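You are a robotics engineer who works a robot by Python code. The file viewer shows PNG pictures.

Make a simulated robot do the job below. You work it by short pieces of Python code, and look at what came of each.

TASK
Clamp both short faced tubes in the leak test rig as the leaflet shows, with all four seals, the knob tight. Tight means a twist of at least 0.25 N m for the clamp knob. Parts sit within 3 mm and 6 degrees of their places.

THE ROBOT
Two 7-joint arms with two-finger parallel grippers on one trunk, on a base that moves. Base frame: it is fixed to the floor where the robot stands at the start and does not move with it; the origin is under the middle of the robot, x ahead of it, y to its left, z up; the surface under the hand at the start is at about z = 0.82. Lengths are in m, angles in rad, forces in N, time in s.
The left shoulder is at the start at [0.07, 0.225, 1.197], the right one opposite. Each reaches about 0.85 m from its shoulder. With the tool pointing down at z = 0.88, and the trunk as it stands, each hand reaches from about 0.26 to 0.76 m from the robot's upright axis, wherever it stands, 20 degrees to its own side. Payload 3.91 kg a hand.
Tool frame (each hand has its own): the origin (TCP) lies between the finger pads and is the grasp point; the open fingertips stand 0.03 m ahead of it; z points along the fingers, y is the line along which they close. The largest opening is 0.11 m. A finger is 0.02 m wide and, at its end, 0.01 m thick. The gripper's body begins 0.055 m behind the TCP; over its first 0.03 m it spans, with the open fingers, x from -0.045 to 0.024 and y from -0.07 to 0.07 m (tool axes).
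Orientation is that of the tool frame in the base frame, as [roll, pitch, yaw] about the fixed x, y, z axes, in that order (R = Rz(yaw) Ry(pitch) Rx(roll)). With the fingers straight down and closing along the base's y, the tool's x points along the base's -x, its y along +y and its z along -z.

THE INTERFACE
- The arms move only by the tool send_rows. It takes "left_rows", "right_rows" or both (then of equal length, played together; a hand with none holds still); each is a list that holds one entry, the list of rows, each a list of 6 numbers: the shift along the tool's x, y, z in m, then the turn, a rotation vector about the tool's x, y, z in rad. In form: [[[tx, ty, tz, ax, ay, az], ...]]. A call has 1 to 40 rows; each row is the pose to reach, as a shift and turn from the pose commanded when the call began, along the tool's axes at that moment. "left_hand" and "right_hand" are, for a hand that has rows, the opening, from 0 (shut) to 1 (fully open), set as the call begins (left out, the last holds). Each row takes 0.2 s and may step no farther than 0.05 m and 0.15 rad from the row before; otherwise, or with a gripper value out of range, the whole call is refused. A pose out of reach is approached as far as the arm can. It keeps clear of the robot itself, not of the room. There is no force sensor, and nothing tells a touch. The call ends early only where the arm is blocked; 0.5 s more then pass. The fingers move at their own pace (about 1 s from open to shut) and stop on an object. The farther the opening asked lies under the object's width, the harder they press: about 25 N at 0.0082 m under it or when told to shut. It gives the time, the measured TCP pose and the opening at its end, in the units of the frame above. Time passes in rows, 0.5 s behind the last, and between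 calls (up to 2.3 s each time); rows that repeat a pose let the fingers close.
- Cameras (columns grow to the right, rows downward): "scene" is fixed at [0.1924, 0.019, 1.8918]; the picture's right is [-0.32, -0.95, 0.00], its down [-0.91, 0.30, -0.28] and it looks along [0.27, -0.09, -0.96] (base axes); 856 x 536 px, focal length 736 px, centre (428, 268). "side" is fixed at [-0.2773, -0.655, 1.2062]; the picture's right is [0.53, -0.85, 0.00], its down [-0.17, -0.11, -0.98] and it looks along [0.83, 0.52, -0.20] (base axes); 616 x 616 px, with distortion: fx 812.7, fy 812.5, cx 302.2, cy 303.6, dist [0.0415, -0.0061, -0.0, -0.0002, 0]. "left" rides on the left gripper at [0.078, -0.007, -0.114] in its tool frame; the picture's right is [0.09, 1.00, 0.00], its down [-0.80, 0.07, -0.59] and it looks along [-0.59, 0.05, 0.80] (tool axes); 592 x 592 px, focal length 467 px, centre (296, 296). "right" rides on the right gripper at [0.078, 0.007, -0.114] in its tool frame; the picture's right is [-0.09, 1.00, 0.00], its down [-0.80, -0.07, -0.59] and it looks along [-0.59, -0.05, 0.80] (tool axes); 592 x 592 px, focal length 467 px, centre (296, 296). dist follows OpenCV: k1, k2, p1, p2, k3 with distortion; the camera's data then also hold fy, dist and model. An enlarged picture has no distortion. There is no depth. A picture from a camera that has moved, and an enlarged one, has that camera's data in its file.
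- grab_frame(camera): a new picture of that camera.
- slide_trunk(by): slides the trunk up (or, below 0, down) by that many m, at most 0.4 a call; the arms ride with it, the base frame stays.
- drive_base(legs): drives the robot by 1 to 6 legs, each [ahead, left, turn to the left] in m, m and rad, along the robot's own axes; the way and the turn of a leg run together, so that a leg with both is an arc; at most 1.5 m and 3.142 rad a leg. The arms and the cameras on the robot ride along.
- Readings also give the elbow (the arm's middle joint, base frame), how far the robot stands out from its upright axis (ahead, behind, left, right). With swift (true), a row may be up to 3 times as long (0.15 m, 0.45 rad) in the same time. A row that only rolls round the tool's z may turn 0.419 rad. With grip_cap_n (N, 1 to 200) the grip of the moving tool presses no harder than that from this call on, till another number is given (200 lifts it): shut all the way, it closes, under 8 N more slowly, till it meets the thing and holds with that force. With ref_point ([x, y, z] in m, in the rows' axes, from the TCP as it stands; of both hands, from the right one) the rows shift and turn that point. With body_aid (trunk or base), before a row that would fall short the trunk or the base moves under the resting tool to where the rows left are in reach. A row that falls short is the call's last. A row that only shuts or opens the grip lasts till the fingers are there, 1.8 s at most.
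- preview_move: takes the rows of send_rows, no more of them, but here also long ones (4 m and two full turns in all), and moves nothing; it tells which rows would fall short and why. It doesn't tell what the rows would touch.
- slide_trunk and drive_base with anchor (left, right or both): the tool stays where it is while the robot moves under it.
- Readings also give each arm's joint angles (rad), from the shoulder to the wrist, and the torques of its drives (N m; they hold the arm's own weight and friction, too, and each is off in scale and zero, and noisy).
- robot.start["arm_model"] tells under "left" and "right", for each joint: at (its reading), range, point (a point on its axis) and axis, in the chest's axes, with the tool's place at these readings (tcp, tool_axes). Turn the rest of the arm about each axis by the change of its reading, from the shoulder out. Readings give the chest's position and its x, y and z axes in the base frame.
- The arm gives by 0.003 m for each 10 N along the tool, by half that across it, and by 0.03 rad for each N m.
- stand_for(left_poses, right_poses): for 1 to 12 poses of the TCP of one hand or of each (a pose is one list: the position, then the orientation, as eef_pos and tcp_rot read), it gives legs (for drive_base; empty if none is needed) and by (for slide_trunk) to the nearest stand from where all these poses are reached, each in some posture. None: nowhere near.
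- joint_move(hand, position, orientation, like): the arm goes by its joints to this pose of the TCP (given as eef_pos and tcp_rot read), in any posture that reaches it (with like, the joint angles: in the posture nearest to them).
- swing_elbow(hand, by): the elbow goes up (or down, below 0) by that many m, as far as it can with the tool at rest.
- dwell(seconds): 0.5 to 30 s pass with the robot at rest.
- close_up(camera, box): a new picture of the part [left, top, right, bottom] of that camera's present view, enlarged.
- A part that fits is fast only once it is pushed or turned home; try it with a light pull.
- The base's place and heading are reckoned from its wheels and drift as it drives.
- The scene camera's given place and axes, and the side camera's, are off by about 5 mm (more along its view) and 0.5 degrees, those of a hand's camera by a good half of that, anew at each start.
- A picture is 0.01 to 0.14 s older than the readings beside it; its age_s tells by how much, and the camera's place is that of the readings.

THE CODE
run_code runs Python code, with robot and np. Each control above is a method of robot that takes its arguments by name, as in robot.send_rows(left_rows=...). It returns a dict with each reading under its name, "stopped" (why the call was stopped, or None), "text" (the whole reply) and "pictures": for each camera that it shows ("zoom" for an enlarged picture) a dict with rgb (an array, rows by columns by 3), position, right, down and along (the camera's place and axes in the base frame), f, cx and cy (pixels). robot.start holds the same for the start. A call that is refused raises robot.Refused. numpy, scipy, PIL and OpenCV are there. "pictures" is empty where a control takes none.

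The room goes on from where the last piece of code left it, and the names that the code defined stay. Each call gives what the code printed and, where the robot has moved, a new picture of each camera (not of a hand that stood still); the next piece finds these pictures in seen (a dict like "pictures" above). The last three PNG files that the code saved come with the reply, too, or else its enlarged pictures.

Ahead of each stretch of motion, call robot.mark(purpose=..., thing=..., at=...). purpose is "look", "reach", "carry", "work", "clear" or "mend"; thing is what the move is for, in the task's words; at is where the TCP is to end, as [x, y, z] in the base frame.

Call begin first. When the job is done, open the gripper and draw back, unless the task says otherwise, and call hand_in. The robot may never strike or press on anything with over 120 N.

Request:
begin()

```text
The code runs in /workdir/runs/start0.
clock: 0.0
left_eef_pos: [0.555, 0.1915, 1.1723]
left_tcp_rot: [-3.142, 0.0, 3.14]
left_finger_gap: 0.1102
left_joint angles: [2.44, 0.278, -2.365, 1.248, -1.461, 0.92, 2.244]
left_joint torques: [16.54, -0.39, 3.85, -6.73, -0.01, 0.12, -0.07]
left_elbow: [0.2698, 0.2925, 1.4112]
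right_eef_pos: [0.4408, -0.2598, 1.1982]
right_tcp_rot: [3.14, 0.001, 3.141]
right_finger_gap: 0.1099
right_joint angles: [-0.305, 2.552, 0.67, 1.765, -1.464, 0.916, 2.316]
right_joint torques: [11.06, 4.24, 4.92, -4.63, -0.03, 0.0, -0.2]
right_elbow: [0.1616, -0.3797, 1.4376]
trunk travel left (down, up): [-0.692, 0.248]
robot x, y, heading: [-0.0022, 0.0006, 0.002]
stands out: [0.609, 0.265, 0.373, 0.462]
chest position: [0.0037, -0.0017, 1.197]
chest axes: [[1.0, 0.0, -0.004], [0.0, 1.0, 0.0005], [0.004, -0.0005, 1.0]]
at 0 s; pictures: scene, right, left, side
```

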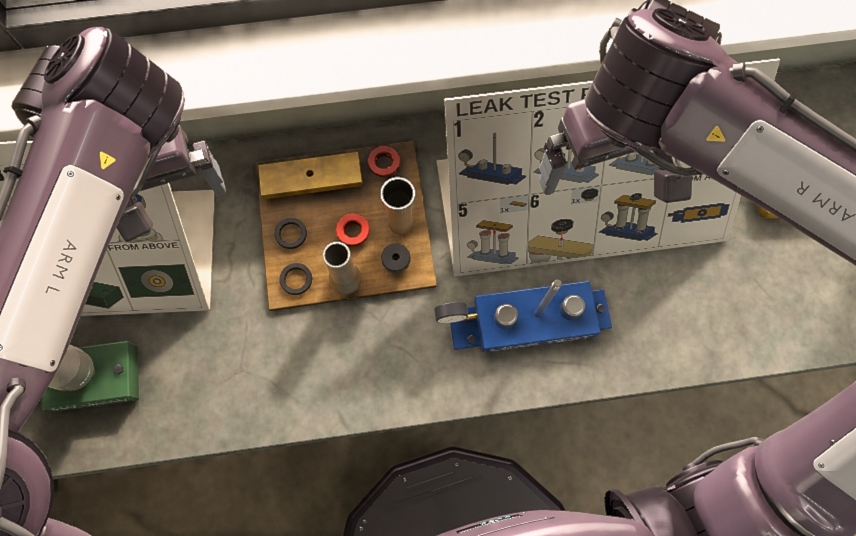

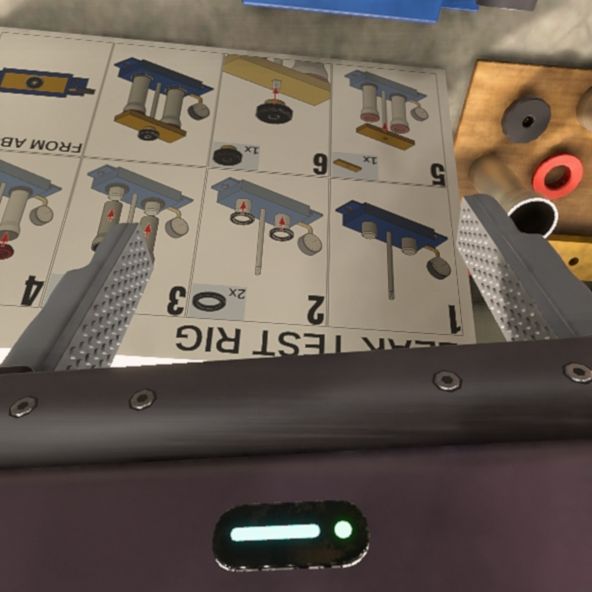

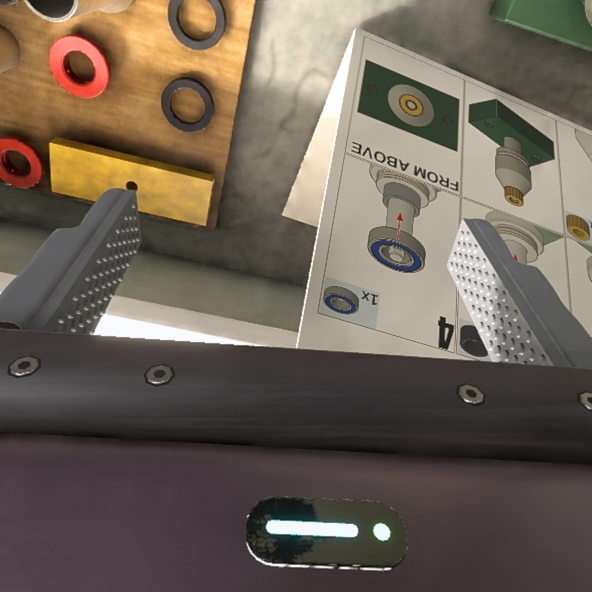

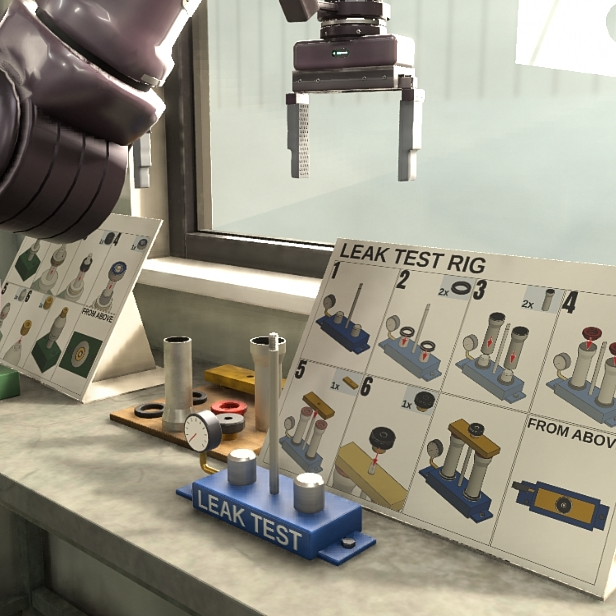

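```python
from PIL import Image
import json
print({k:v for k,v in robot.start.items() if k not in('pictures','text')})
def zoom(cam,box,name):
    r=robot.close_up(camera=cam,box=box)
    p=r['pictures']['zoom']
    Image.fromarray(p['rgb']).save(name)
    return p
z1=zoom('side',[310,240,616,440],'a.png')
z2=zoom('side',[250,350,616,616],'b.png')
z3=zoom('side',[90,310,330,510],'c.png')
print({k:v for k,v in z1.items() if k!='rgb'},z1['rgb'].shape)
```

```text
{'stopped': None, 'clock': 0.0, 'left_eef_pos': [0.555, 0.1915, 1.1723], 'left_tcp_rot': [-3.142, 0.0, 3.14], 'left_finger_gap': 0.1102, 'left_joint angles': [2.44, 0.278, -2.365, 1.248, -1.461, 0.92, 2.244], 'left_joint torques': [16.54, -0.39, 3.85, -6.73, -0.01, 0.12, -0.07], 'left_elbow': [0.2698, 0.2925, 1.4112], 'right_eef_pos': [0.4408, -0.2598, 1.1982], 'right_tcp_rot': [3.14, 0.001, 3.141], 'right_finger_gap': 0.1099, 'right_joint angles': [-0.305, 2.552, 0.67, 1.765, -1.464, 0.916, 2.316], 'right_joint torques': [11.06, 4.24, 4.92, -4.63, -0.03, 0.0, -0.2], 'right_elbow': [0.1616, -0.3797, 1.4376], 'trunk travel left (down, up)': [-0.692, 0.248], 'robot x, y, heading': [-0.0022, 0.0006, 0.002], 'stands out': [0.609, 0.265, 0.373, 0.462], 'chest position': [0.0037, -0.0017, 1.197], 'chest axes': [[1.0, 0.0, -0.004], [0.0, 1.0, 0.0005], [0.004, -0.0005, 1.0]], 'arm_model': {'left': {'at': [2.44032, 0.27681, -2.3644, 1.24721, -1.46119, 0.91944, 2.24484], 'range': [[-1.15192, 2.96706], [-0.40143, 2.56563], [-2.56563, 2.56563], [0.03491, 2.51327], [-1.46608, 1.46608], [-2.00713, 2.00713], [-3.00197, 3.00197]], 'point': [[0.0652, 0.1555, 0.0004], [0.0652, 0.2255, 0.0004], [0.1208, 0.2502, 0.0667], [0.2639, 0.2941, 0.2154], [0.5082, 0.1461, 0.2142], [0.5458, 0.1926, 0.169], [0.5462, 0.1926, 0.114]], 'axis': [[0.0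, -1.0, 0.0005], [-0.7667, 0.0003, 0.642], [-0.6176, -0.2736, -0.7374], [0.4126, 0.6855, -0.5999], [-0.3727, -0.4739, -0.7978], [-0.7811, 0.6244, -0.006], [-0.0074, 0.0004, 1.0]], 'slides': [False, False, False, False, False, False, False], 'tcp': [0.5472, 0.1926, -0.021], 'tool_axes': [[-1.0, 0.0003, -0.0074], [0.0003, 1.0, -0.0004], [0.0074, -0.0004, -1.0]]}, 'right': {'at': [-0.30526, 2.55237, 0.66951, 1.76453, -1.46381, 0.91717, 2.31623], 'range': [[-1.15192, 2.96706], [-0.40143, 2.56563], [-2.56563, 2.56563], [0.03491, 2.51327], [-1.46608, 1.46608], [-2.00713, 2.00713], [-3.00197, 3.00197]], 'point': [[0.0652, -0.1545, 0.0005], [0.0652, -0.2245, 0.0006], [0.0874, -0.2744, 0.072], [0.1562, -0.3808, 0.2407], [0.3888, -0.2149, 0.2401], [0.4297, -0.2586, 0.1949], [0.4302, -0.2586, 0.1399]], 'axis': [[0.0, -1.0, 0.0005], [-0.955, 0.0001, 0.2967], [0.2467, -0.5554, 0.7942], [-0.4634, 0.6522, 0.6], [0.406, -0.4456, 0.7979], [0.7338, 0.6794, 0.0061], [0.009, -0.0008, -1.0]], 'slides': [False, False, False, False, False, False, False], 'tcp': [0.4314, -0.2587, 0.0049], 'tool_axes': [[-1.0, -0.0015, -0.009], [-0.0015, 1.0, -0.0008], [0.009, -0.0008, -1.0]]}}}
{'position': array([-0.2773, -0.655 ,  1.2062]), 'right': array([ 0.5343, -0.8453,  0.    ]), 'down': array([-0.1673, -0.1057, -0.9802]), 'along': array([ 0.8286,  0.5237, -0.1979]), 'f': 1646.0, 'cx': -15.9, 'cy': 234.3, 'age_s': 0.096} (616, 616, 3)
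at 0 s; pictures: a.png, b.png, c.png
```

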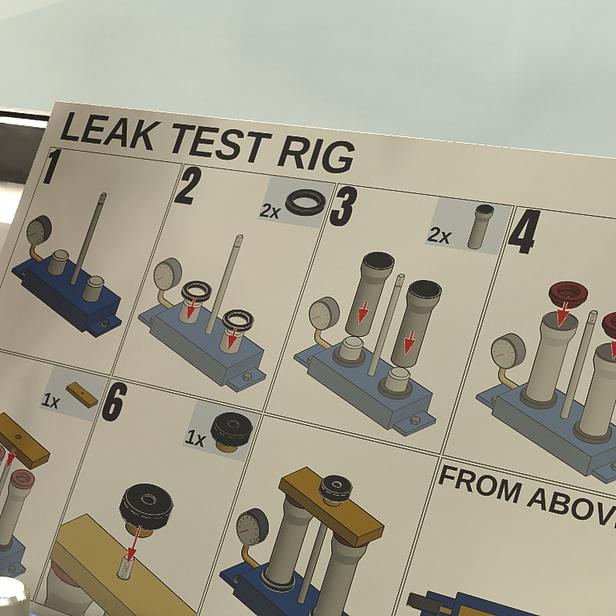

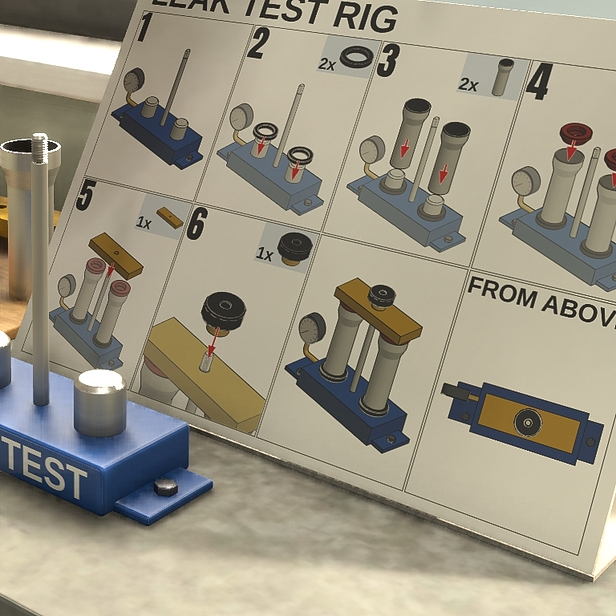

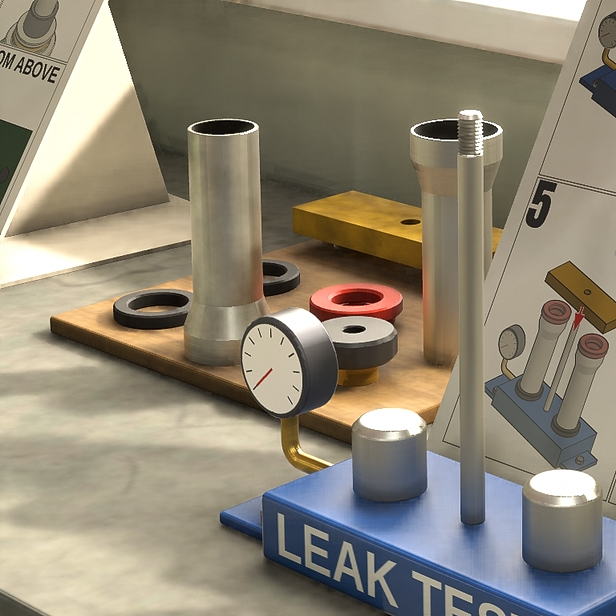

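```python
z1=zoom('side',[440,265,560,385],'a.png')
z2=zoom('side',[516,280,616,400],'b.png')
z3=zoom('scene',[245,130,445,320],'c.png')
```

```text
at 0 s; pictures: a.png, b.png, c.png
```

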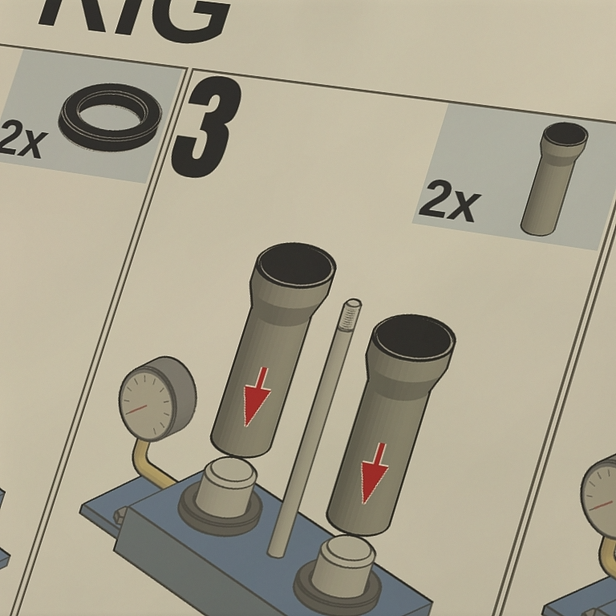

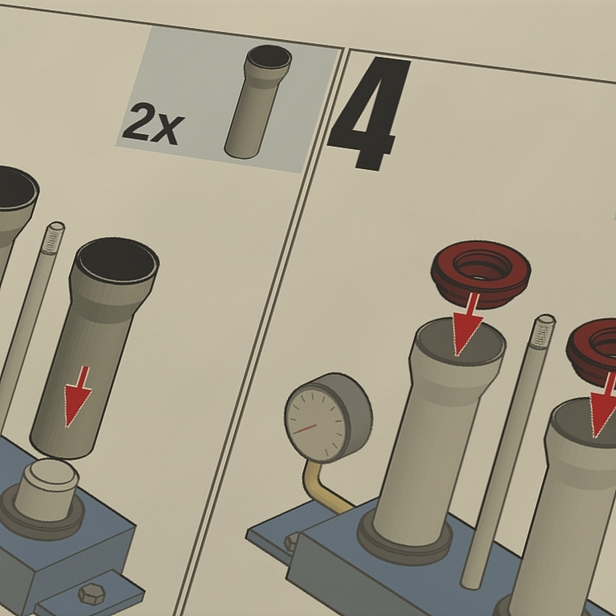

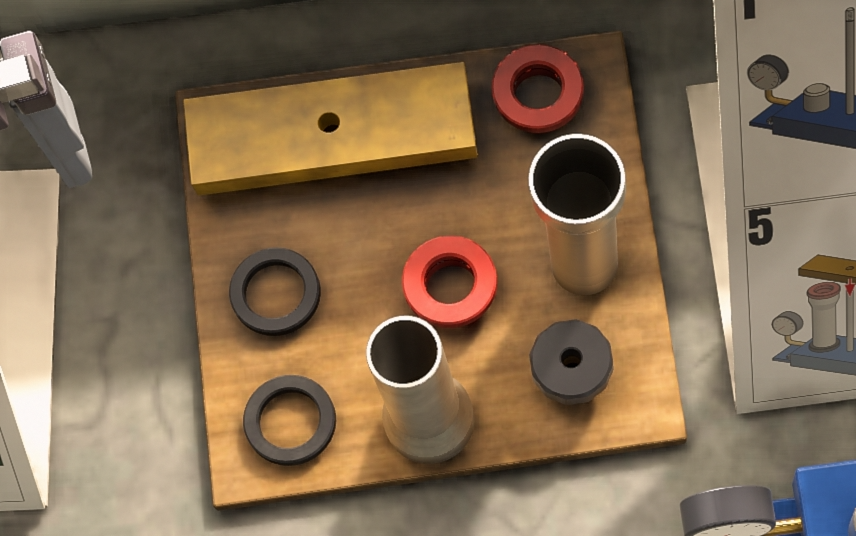

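```python
z1=zoom('scene',[425,255,625,365],'a.png')
z2=zoom('right',[210,50,460,200],'b.png')
z3=zoom('right',[0,130,230,340],'c.png')
```

```text
at 0 s; pictures: a.png, b.png, c.png
```

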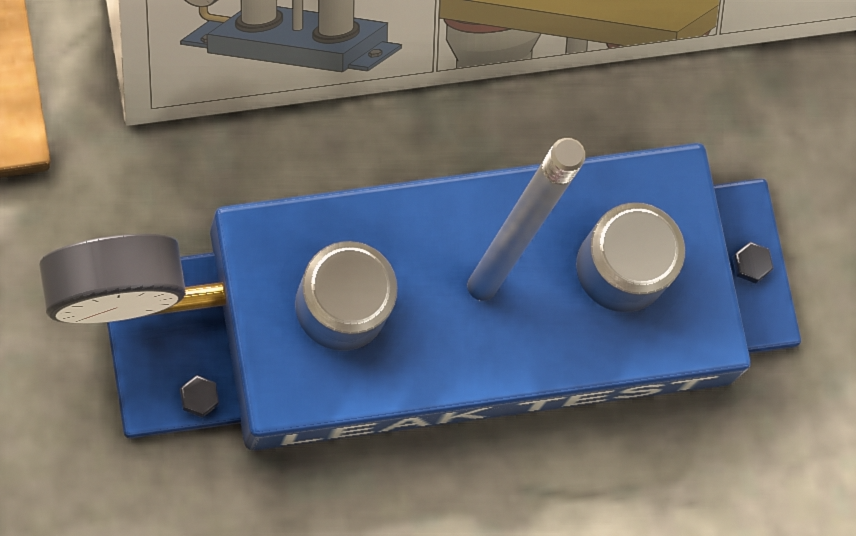

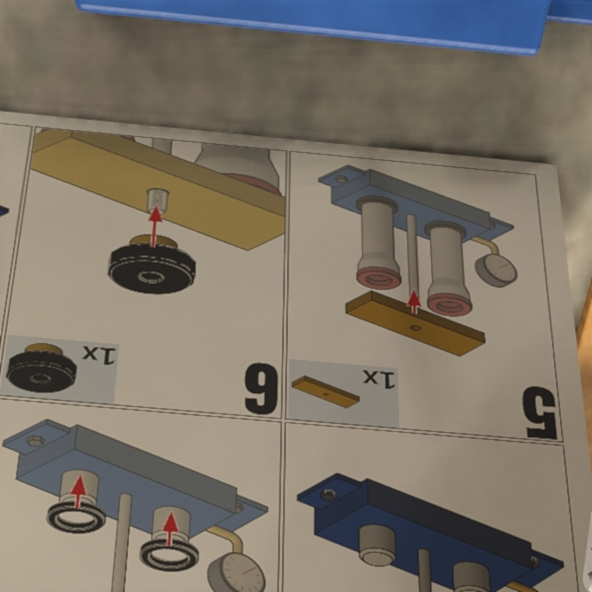

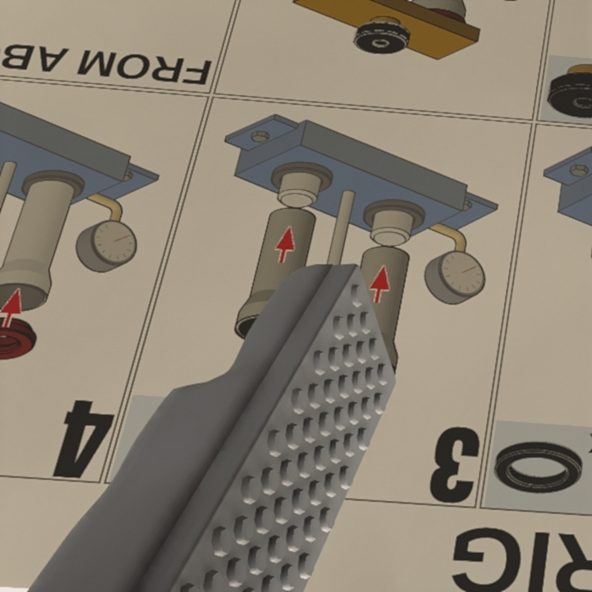

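```python
z1=zoom('side',[190,350,290,450],'a.png')
z2=zoom('left',[0,0,240,240],'b.png')
z3=zoom('side',[110,330,230,450],'c.png')
```

```text
at 0 s; pictures: a.png, b.png, c.png
```

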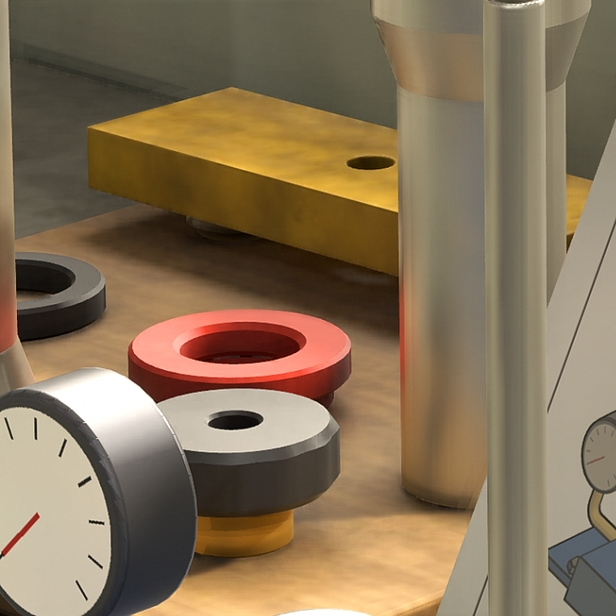

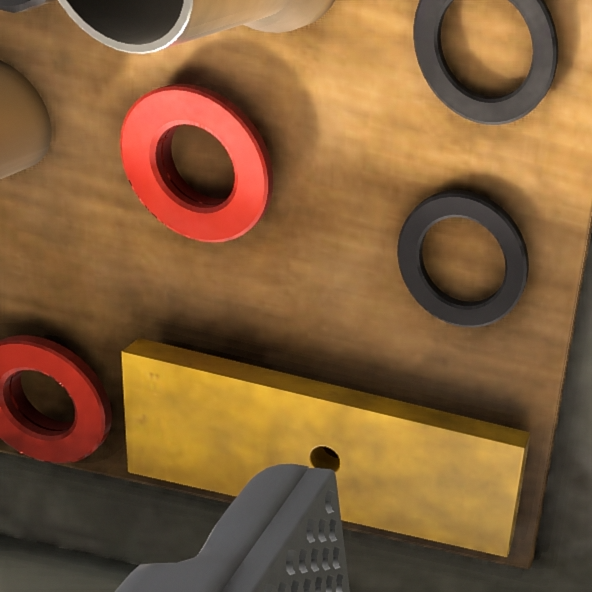

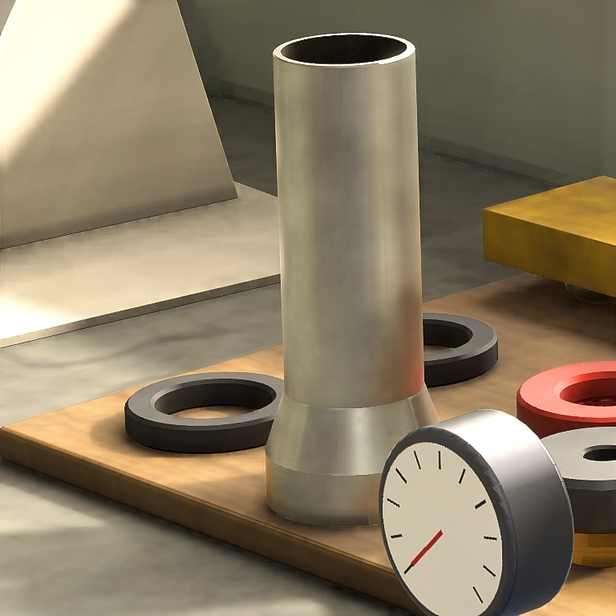

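```python
import cv2
from scipy.spatial.transform import Rotation as Rot
from scipy.optimize import least_squares
np.set_printoptions(precision=4,suppress=True,linewidth=150)
P0=robot.start['pictures']
for k,p in P0.items(): print(k,{a:b for a,b in p.items() if a!='rgb'})
def ray(p,u,v):
    if 'dist' in p and p['dist'] is not None and np.any(np.array(p['dist'])!=0):
        K=np.array([[p['f'],0,p['cx']],[0,p.get('fy',p['f']),p['cy']],[0,0,1.]])
        x,y=cv2.undistortPoints(np.array([[[u,v]]],float),K,np.array(p['dist'],float))[0,0]
    else:
        x,y=(u-p['cx'])/p['f'],(v-p['cy'])/p['f']
    d=np.array(p['along'])+x*np.array(p['right'])+y*np.array(p['down'])
    return np.array(p['position'],float),d/np.linalg.norm(d)
def proj(p,X):
    X=np.array(X,float)-p['position']
    z=X@p['along']
    return np.stack([p['cx']+p['f']*(X@p['right'])/z,p['cy']+p['f']*(X@p['down'])/z],-1)
def onz(p,u,v,z):
    o,d=ray(p,u,v); return o+d*(z-o[2])/d[2]
def tri(obs):
    A=np.zeros((3,3));b=np.zeros(3);rs=[ray(*o) for o in obs]
    for o,d in rs:
        M=np.eye(3)-np.outer(d,d);A+=M;b+=M@o
    X=np.linalg.solve(A,b)
    return X,[round(float(np.linalg.norm(np.cross(X-o,d)))*1000,1) for o,d in rs]
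Z={}
Z['sc_tray']=zoom('scene',[245,130,445,320],'a.png')
Z['sc_rig']=zoom('scene',[425,255,625,365],'a.png')
Z['sd_tray']=zoom('side',[90,310,330,510],'a.png')
Z['sd_a']=zoom('side',[190,350,290,450],'a.png')
Z['sd_c']=zoom('side',[110,330,230,450],'a.png')
Z['l_tray']=zoom('left',[0,0,240,240],'a.png')
Z['sd_rig']=zoom('side',[170,400,390,580],'a.png')
Z['r_tray']=zoom('right',[440,40,592,300],'b.png')
Z['sd_rod']=zoom('side',[225,320,325,420],'c.png')
print('tubeA top',tri([(Z['sc_tray'],404,351),(Z['sd_c'],344,49)]))
print('tubeB top',tri([(Z['sc_tray'],577,179),(Z['sd_tray'],456,130)]))
print('red1',tri([(Z['sc_tray'],449,279),(Z['sd_a'],240,343),(Z['l_tray'],195,165)]))
print('knob',tri([(Z['sc_tray'],571,357),(Z['sd_a'],235,420)]))
print('bridge',tri([(Z['sc_tray'],329,122),(Z['sd_a'],371,162),(Z['l_tray'],324,459)]))
print('blk1',tri([(Z['sc_tray'],289,418),(Z['sd_c'],214,397),(Z['l_tray'],485,42)]))
print('rod',tri([(Z['sc_rig'],568,153),(Z['sd_tray'],470,114)]))
print('peg1',tri([(Z['sc_rig'],351,285),(Z['sd_tray'],389,420)]))
print('peg2',tri([(Z['sc_rig'],640,245),(Z['sd_tray'],562,482)]))
```

```text
scene {'position': array([0.1924, 0.019 , 1.8918]), 'right': array([-0.3161, -0.9487,  0.    ]), 'down': array([-0.9095,  0.303 , -0.2846]), 'along': array([ 0.27  , -0.09  , -0.9586]), 'f': 736.3, 'cx': 428.0, 'cy': 268.0, 'age_s': 0.071}
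right {'position': array([ 0.3619, -0.2533,  1.3102]), 'right': array([ 0.0871,  0.9962, -0.0003]), 'down': array([ 0.7991, -0.0696,  0.5971]), 'along': array([ 0.5948, -0.0522, -0.8022]), 'f': 467.2, 'cx': 296.0, 'cy': 296.0, 'age_s': 0.035}
left {'position': array([0.4779, 0.1847, 1.2846]), 'right': array([-0.0882,  0.9961, -0.    ]), 'down': array([0.8005, 0.0708, 0.5952]), 'along': array([ 0.5928,  0.0524, -0.8036]), 'f': 467.2, 'cx': 296.0, 'cy': 296.0, 'age_s': 0.039}
side {'position': array([-0.2773, -0.655 ,  1.2062]), 'right': array([ 0.5343, -0.8453,  0.    ]), 'down': array([-0.1673, -0.1057, -0.9802]), 'along': array([ 0.8286,  0.5237, -0.1979]), 'f': 812.7, 'cx': 302.2, 'cy': 303.6, 'fy': 812.5, 'dist': array([ 0.0415, -0.0061, -0.    , -0.0002,  0.    ]), 'model': 'radial', 'age_s': 0.096}
tubeA top (array([0.5154, 0.041 , 0.9476]), [0.1, 0.1])
tubeB top (array([ 0.5732, -0.0641,  0.9478]), [0.1, 0.1])
red1 (array([0.5782, 0.0072, 0.8452]), [3.7, 1.4, 3.6])
knob (array([ 0.5172, -0.0392,  0.853 ]), [0.5, 0.5])
bridge (array([0.6796, 0.0429, 0.8563]), [4.4, 0.7, 4.1])
blk1 (array([0.533 , 0.1087, 0.838 ]), [4.3, 1.6, 4.0])
rod (array([ 0.3709, -0.2099,  1.0159]), [1.3, 1.3])
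peg1 (array([ 0.3797, -0.1618,  0.8773]), [1.5, 1.5])
peg2 (array([ 0.3621, -0.2571,  0.8784]), [1.6, 1.6])
at 0 s; pictures: a.png, b.png, c.png
```

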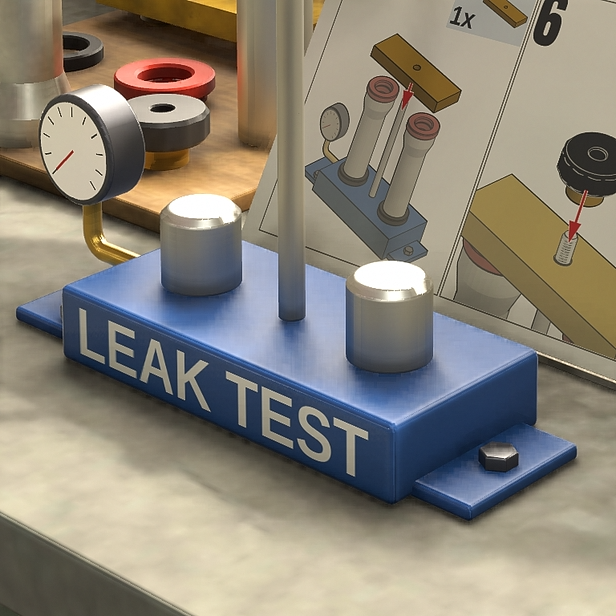

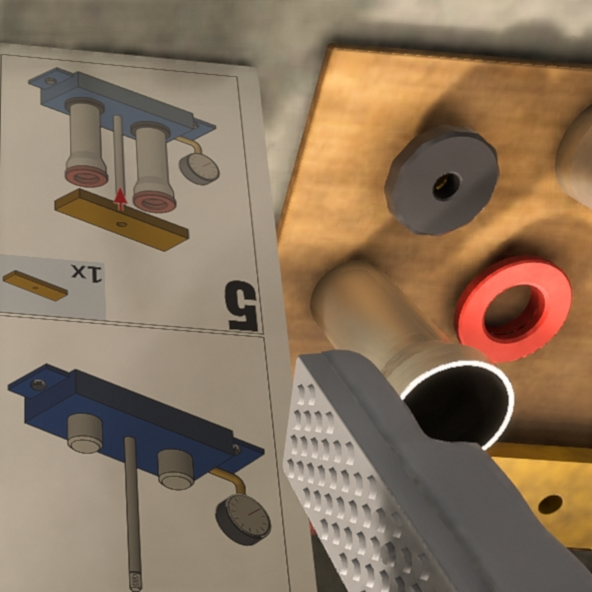

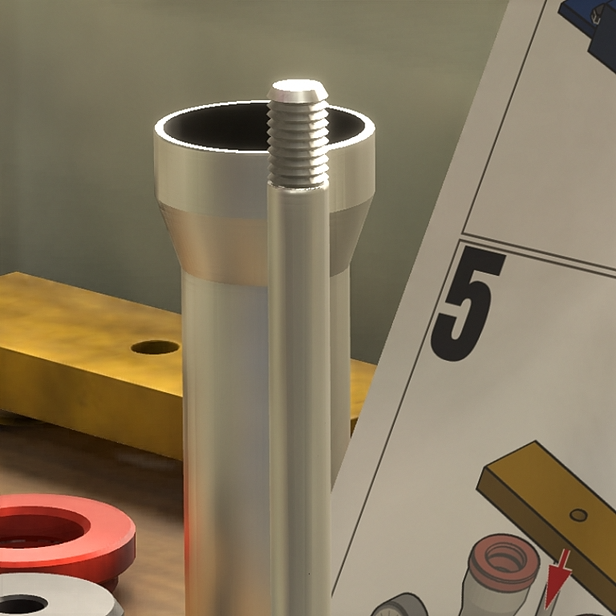

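```python
Z['sd_grip']=zoom('side',[250,0,450,200],'a.png')
Z['sc_grip']=zoom('scene',[520,60,760,220],'b.png')
Z['sd_tips']=zoom('side',[280,80,430,230],'c.png')
print(robot.start['right_eef_pos'])
```

```text
[0.4408, -0.2598, 1.1982]
at 0 s; pictures: a.png, b.png, c.png
```

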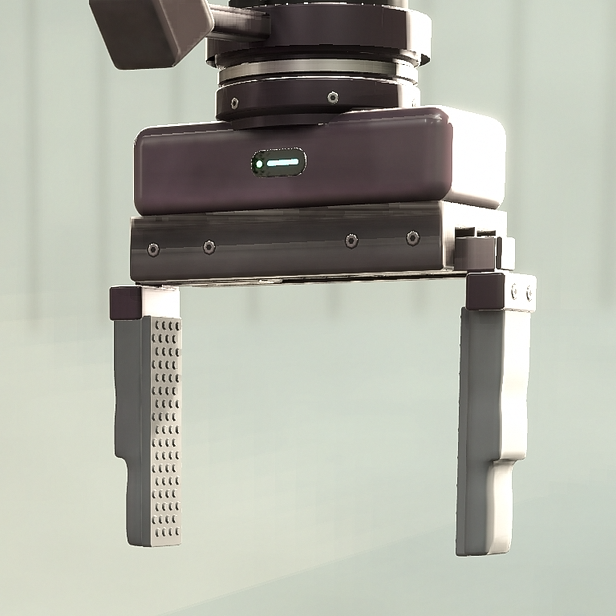

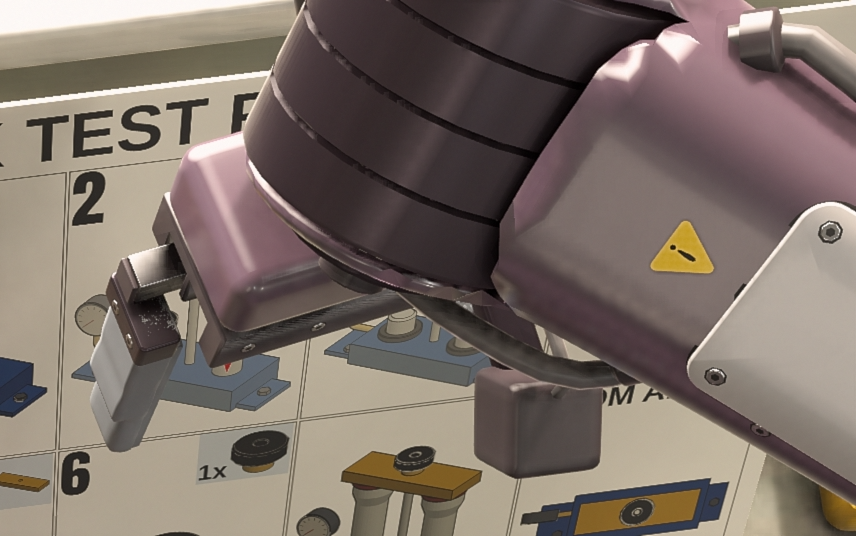

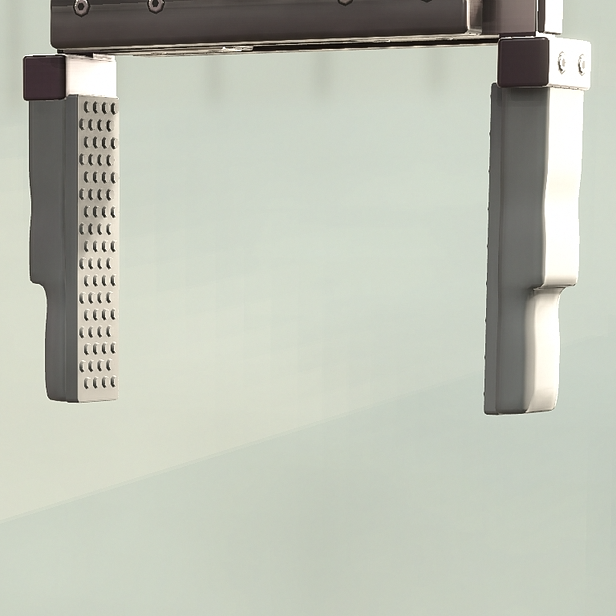

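```python
Z['sc_rig6']=zoom('scene',[468,265,611,354],'a.png')
Z['sd_pegs']=zoom('side',[222,430,330,538],'b.png')
Z['sc_t1']=zoom('scene',[268,210,411,299],'c.png')
Z['sc_t2']=zoom('scene',[290,138,433,227],'d.png')
Z['sc_t3']=zoom('scene',[250,138,393,227],'e.png')
Z['sc_t4']=zoom('scene',[300,200,443,289],'f.png')
import shutil
for a,b in (('a.png','x1.png'),('b.png','x2.png'),('c.png','x3.png')): Image.open(a).save(b)
```

```text
at 0 s; pictures: x1.png, x2.png, x3.png
```

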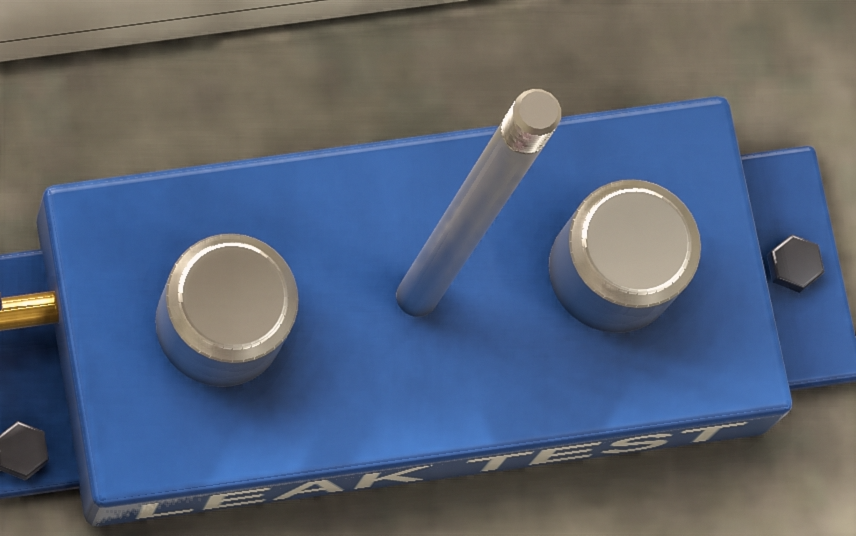

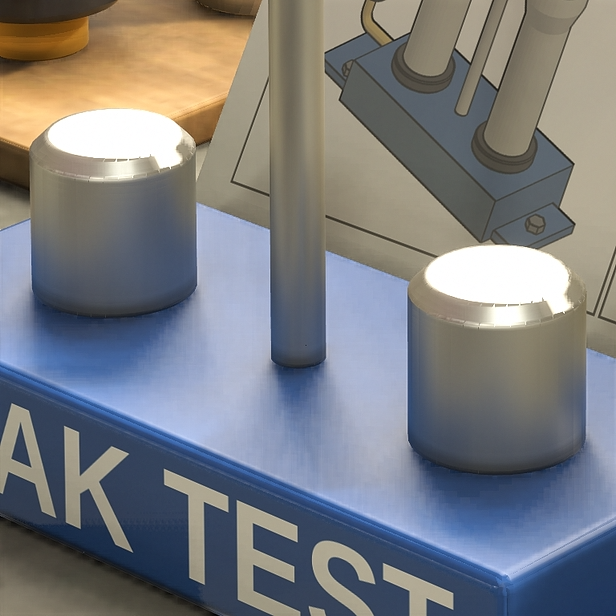

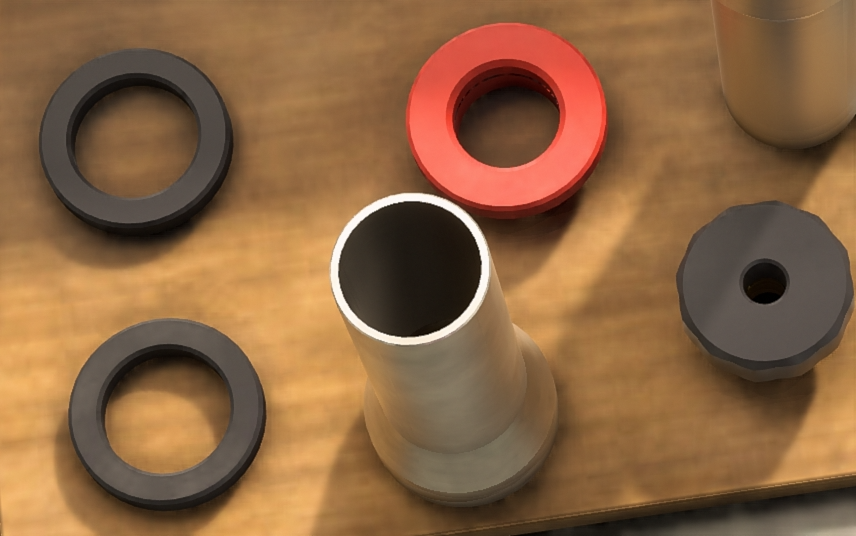

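```python
def size(p,px,X): return 1000*px*((np.array(X)-p['position'])@p['along'])/p['f']
s=Z['sc_t1']
print('blk OD',size(s,197,[.533,.109,.838]),'ID',size(s,128,[.533,.109,.838]))
print('red OD',size(s,201,[.578,.007,.845]),'ID',size(s,105,[.578,.007,.845]))
print('tube OD',size(s,160,[.515,.041,.9476]),'ID',size(s,144,[.515,.041,.9476]),'flare',size(s,194,[.515,.041,.84]))
print('knob',size(s,176,[.517,-.039,.853]),'hole',size(s,42,[.517,-.039,.853]))
s=Z['sc_rig6']
print('peg',size(s,131,[.38,-.162,.875]),'top',size(s,105,[.38,-.162,.878]),'rod',size(s,47,[.371,-.21,1.01]))
s=Z['sd_pegs']
print('peg',size(s,166,[.38,-.162,.865]),size(s,177,[.362,-.257,.865]),'rod',size(s,55,[.371,-.21,.87]))
s=Z['sd_rod']
print('flare OD',size(s,220,[.573,-.064,.948]),'ID',size(s,200,[.573,-.064,.948]),'tube',size(s,168,[.573,-.064,.92]),'cyl len',size(s,62,[.573,-.064,.948])/.97,'cone',size(s,72,[.573,-.064,.948])/.97,'thread',size(s,100,[.371,-.21,1.01])/.98)
def zat(p,u,v,xy):
    o,d=ray(p,u,v); t=((np.array(xy)-o[:2])@d[:2])/(d[:2]@d[:2]); return (o+t*d)
print('rod base',tri([(Z['sc_rig6'],418,296),(Z['sd_pegs'],298,355)]))
print('rod top',tri([(Z['sc_rig6'],539,110),(Z['sd_rod'],298,86)]))
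print('peg1',tri([(Z['sc_rig6'],233,293),(Z['sd_pegs'],114,135)]))
print('peg2',tri([(Z['sc_rig6'],637,239),(Z['sd_pegs'],497,275)]))
s=Z['sd_c']
print('tubeA bottom',zat(s,355,497,[.5154,.041]))
s=Z['sd_a']
print('tubeB bottom',zat(s,484,485,[.5732,-.0641]))
print('knob bottom',zat(s,237,537,[.5172,-.0392]), 'knob thick',size(s,58,[.517,-.039,.853])/.94)
print('bridge thick',size(s,63,[.66,.1,.85])/.95, 'red flange',size(s,35,[.578,.007,.85])/.95,'blk',size(Z['sd_c'],30,[.533,.109,.84])/.95)
s=Z['sc_tray']
for n,uv in dict(a=(185,98),b=(464,62),c=(477,146),d=(192,184)).items(): print('bridge',onz(s,*uv,.856))
for n,uv in dict(a=(177,91),b=(622,31),c=(686,436),d=(213,503)).items(): print('tray',onz(s,*uv,.828))
print('red2',onz(s,538,86,.845),'blk2',onz(s,274,289,.835))
print('leaflet TL',tri([(P0['scene'],445,98),(P0['side'],337,238)]),'BL',onz(P0['scene'],455,276,.82),'BR',onz(P0['scene'],723,243,.82),'TR',onz(P0['scene'],779,59,1.06))
print('gauge',tri([(Z['sc_rig'],112,272),(Z['sd_rig'],93,145)]))
print('leaflet2 ',onz(P0['scene'],207,310,.82),onz(P0['scene'],213,191,.82),tri([(P0['left'],356,30),(P0['scene'],207,310)]))
```

```text
blk OD 48.89845538615118 ID 31.771585225519548
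red OD 50.55802488429077 ID 26.41090852164443
tube OD 35.946351574553034 ID 32.351716417097734 flare 48.124882276068604
knob 43.47114068427262 hole 10.373794936019602
peg 30.959181613576547 top 24.74610250476449 rod 9.747685261820491
peg 31.119953422651097 30.716704135613664 rod 9.912958751561625
flare OD 46.79230694888178 ID 42.53846086261981 tube 35.9181940255591 cyl len 13.594765842692928 cone 15.787470010869209 thread 16.484968132620462
rod base (array([ 0.3708, -0.2094,  0.8483]), [1.7, 1.7])
rod top (array([ 0.3707, -0.2102,  1.0164]), [1.3, 1.3])
peg1 (array([ 0.3802, -0.1618,  0.8772]), [1.5, 1.5])
peg2 (array([ 0.3622, -0.2571,  0.8779]), [1.7, 1.7])
tubeA bottom [0.5149 0.0416 0.8266]
tubeB bottom [ 0.5732 -0.0642  0.8263]
knob bottom [ 0.5174 -0.0395  0.8273] knob thick 12.934222305425127
bridge thick 16.440116471822396 red flange 8.275951901661136 blk 8.65067276317995
bridge [0.7225 0.1153 0.856 ]
bridge [ 0.6951 -0.0346  0.856 ]
bridge [ 0.6454 -0.0268  0.856 ]
bridge [0.6727 0.1245 0.856 ]
tray [0.7423 0.1211 0.828 ]
tray [ 0.6988 -0.126   0.828 ]
tray [ 0.4635 -0.0847  0.828 ]
tray [0.5075 0.1628 0.828 ]
red2 [ 0.6738 -0.0695  0.845 ] blk2 [0.6096 0.1002 0.835 ]
leaflet TL (array([ 0.6184, -0.1436,  1.0843]), [2.2, 2.2]) BL [ 0.4694 -0.1164  0.82  ] BR [ 0.3892 -0.5236  0.82  ] TR [ 0.5501 -0.5763  1.06  ]
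gauge (array([ 0.4079, -0.0876,  0.8789]), [0.6, 0.6])
leaflet2  [0.5365 0.2521 0.82  ] [0.7202 0.1982 0.82  ] (array([0.5225, 0.2388, 0.8677]), [3.2, 3.2])
at 0 s; pictures: none, as the robot has not moved
```

```python
def TR(pos,rpy): return np.array(pos,float),Rot.from_euler('xyz',rpy).as_matrix()
S=robot.start
state={h:TR(S[h+'_eef_pos'],S[h+'_tcp_rot']) for h in('left','right')}
def draw(p,pts,name,col=(0,255,0),img=None,lines=()):
    im=(p['rgb'] if img is None else img).copy()
    for X in pts:
        u,v=proj(p,X); cv2.drawMarker(im,(int(round(u)),int(round(v))),col,cv2.MARKER_CROSS,9,1)
    for L in lines:
        uv=proj(p,np.array(L)); cv2.polylines(im,[np.round(uv*16).astype(np.int32)],False,col,1,cv2.LINE_AA,4)
    if name: Image.fromarray(im).save(name)
    return im
def pad(h,gap,sg,st=None):
    t,R=st or state[h]
    return [t+R@np.array([x,sg*gap/2,z]) for x,z in((.01,-.04),(.01,.03),(-.01,.03),(-.01,-.04))]
ims=[]
for k,(cam,box) in enumerate((('left',[70,170,190,290]),('left',[420,195,540,315]),('right',[70,200,190,320]),('right',[430,175,550,295]))):
    p=zoom(cam,box,'t.png'); Z['tip%d'%k]=p
    ims.append(draw(p,[],None,lines=[pad(cam,.11,1),pad(cam,.11,-1)]))
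Image.fromarray(np.hstack(ims[:2])).save('x1.png');Image.fromarray(np.hstack(ims[2:])).save('x2.png')
p=zoom('side',[285,110,425,250],'t.png');Z['sd_tip']=p
draw(p,[],'x3.png',lines=[pad('right',.11,1),pad('right',.11,-1)]);
```

```text
at 0 s; pictures: x2.png, t.png, x3.png
```

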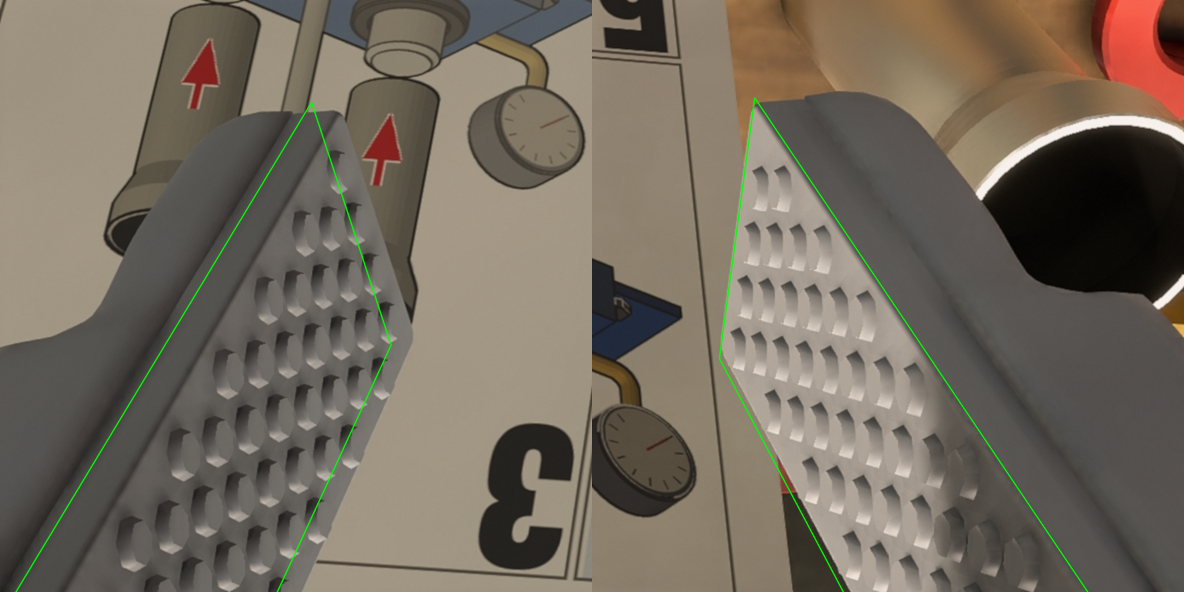

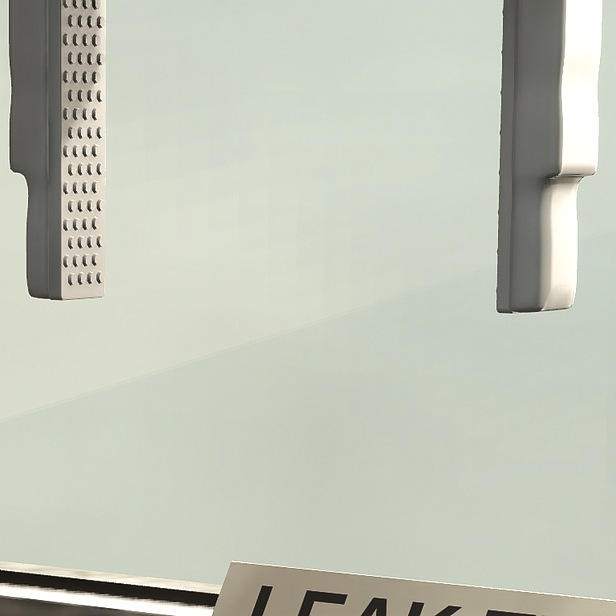

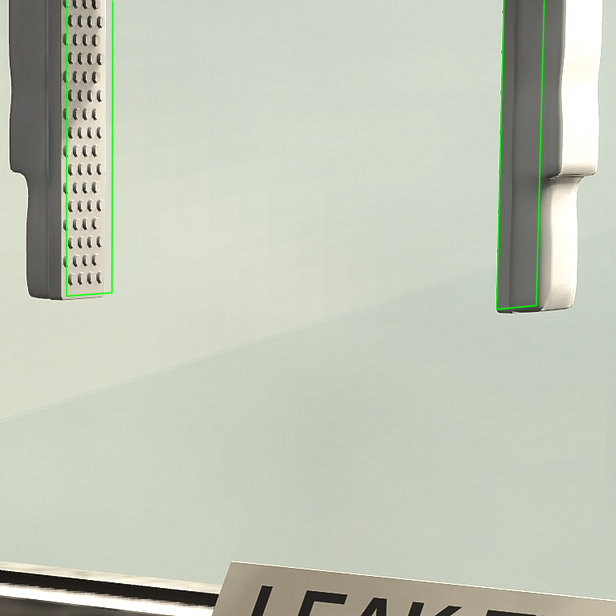

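View /workdir/runs/start0/x1.png

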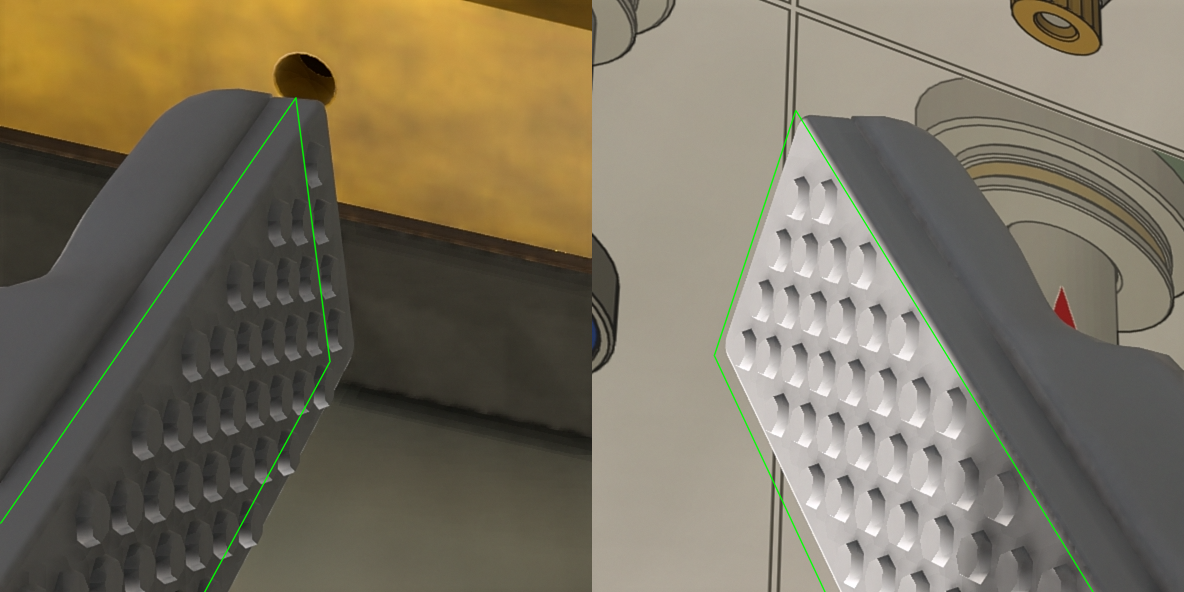

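```python
for h in('left','right'):
    r=robot.grab_frame(camera=h)
    print({k:v for k,v in r.items() if k not in('pictures',)})
    p=r['pictures'][h]
    t,R=state[h]
    print(R.T@(p['position']-t), R.T@p['right'],R.T@p['down'],R.T@p['along'])
    print(p['position'],P0[h]['position'])
print([a for a in dir(robot) if not a.startswith('_')])
```

```text
{'stopped': None, 'text': 'taken', 'taken': ''}
[ 0.0771 -0.0069 -0.1123] [0.0898 0.996  0.0004] [-0.8004  0.0723 -0.5952] [-0.5927  0.053   0.8036]
[0.4779 0.1847 1.2846] [0.4779 0.1847 1.2846]
{'stopped': None, 'text': 'taken', 'taken': ''}
[ 0.0788  0.0066 -0.1121] [-0.0865  0.9962  0.002 ] [-0.7997 -0.0682 -0.5964] [-0.594  -0.0531  0.8027]
[ 0.3619 -0.2533  1.3102] [ 0.3619 -0.2533  1.3102]
['Refused', 'start']
at 0 s; pictures: none, as the robot has not moved
```

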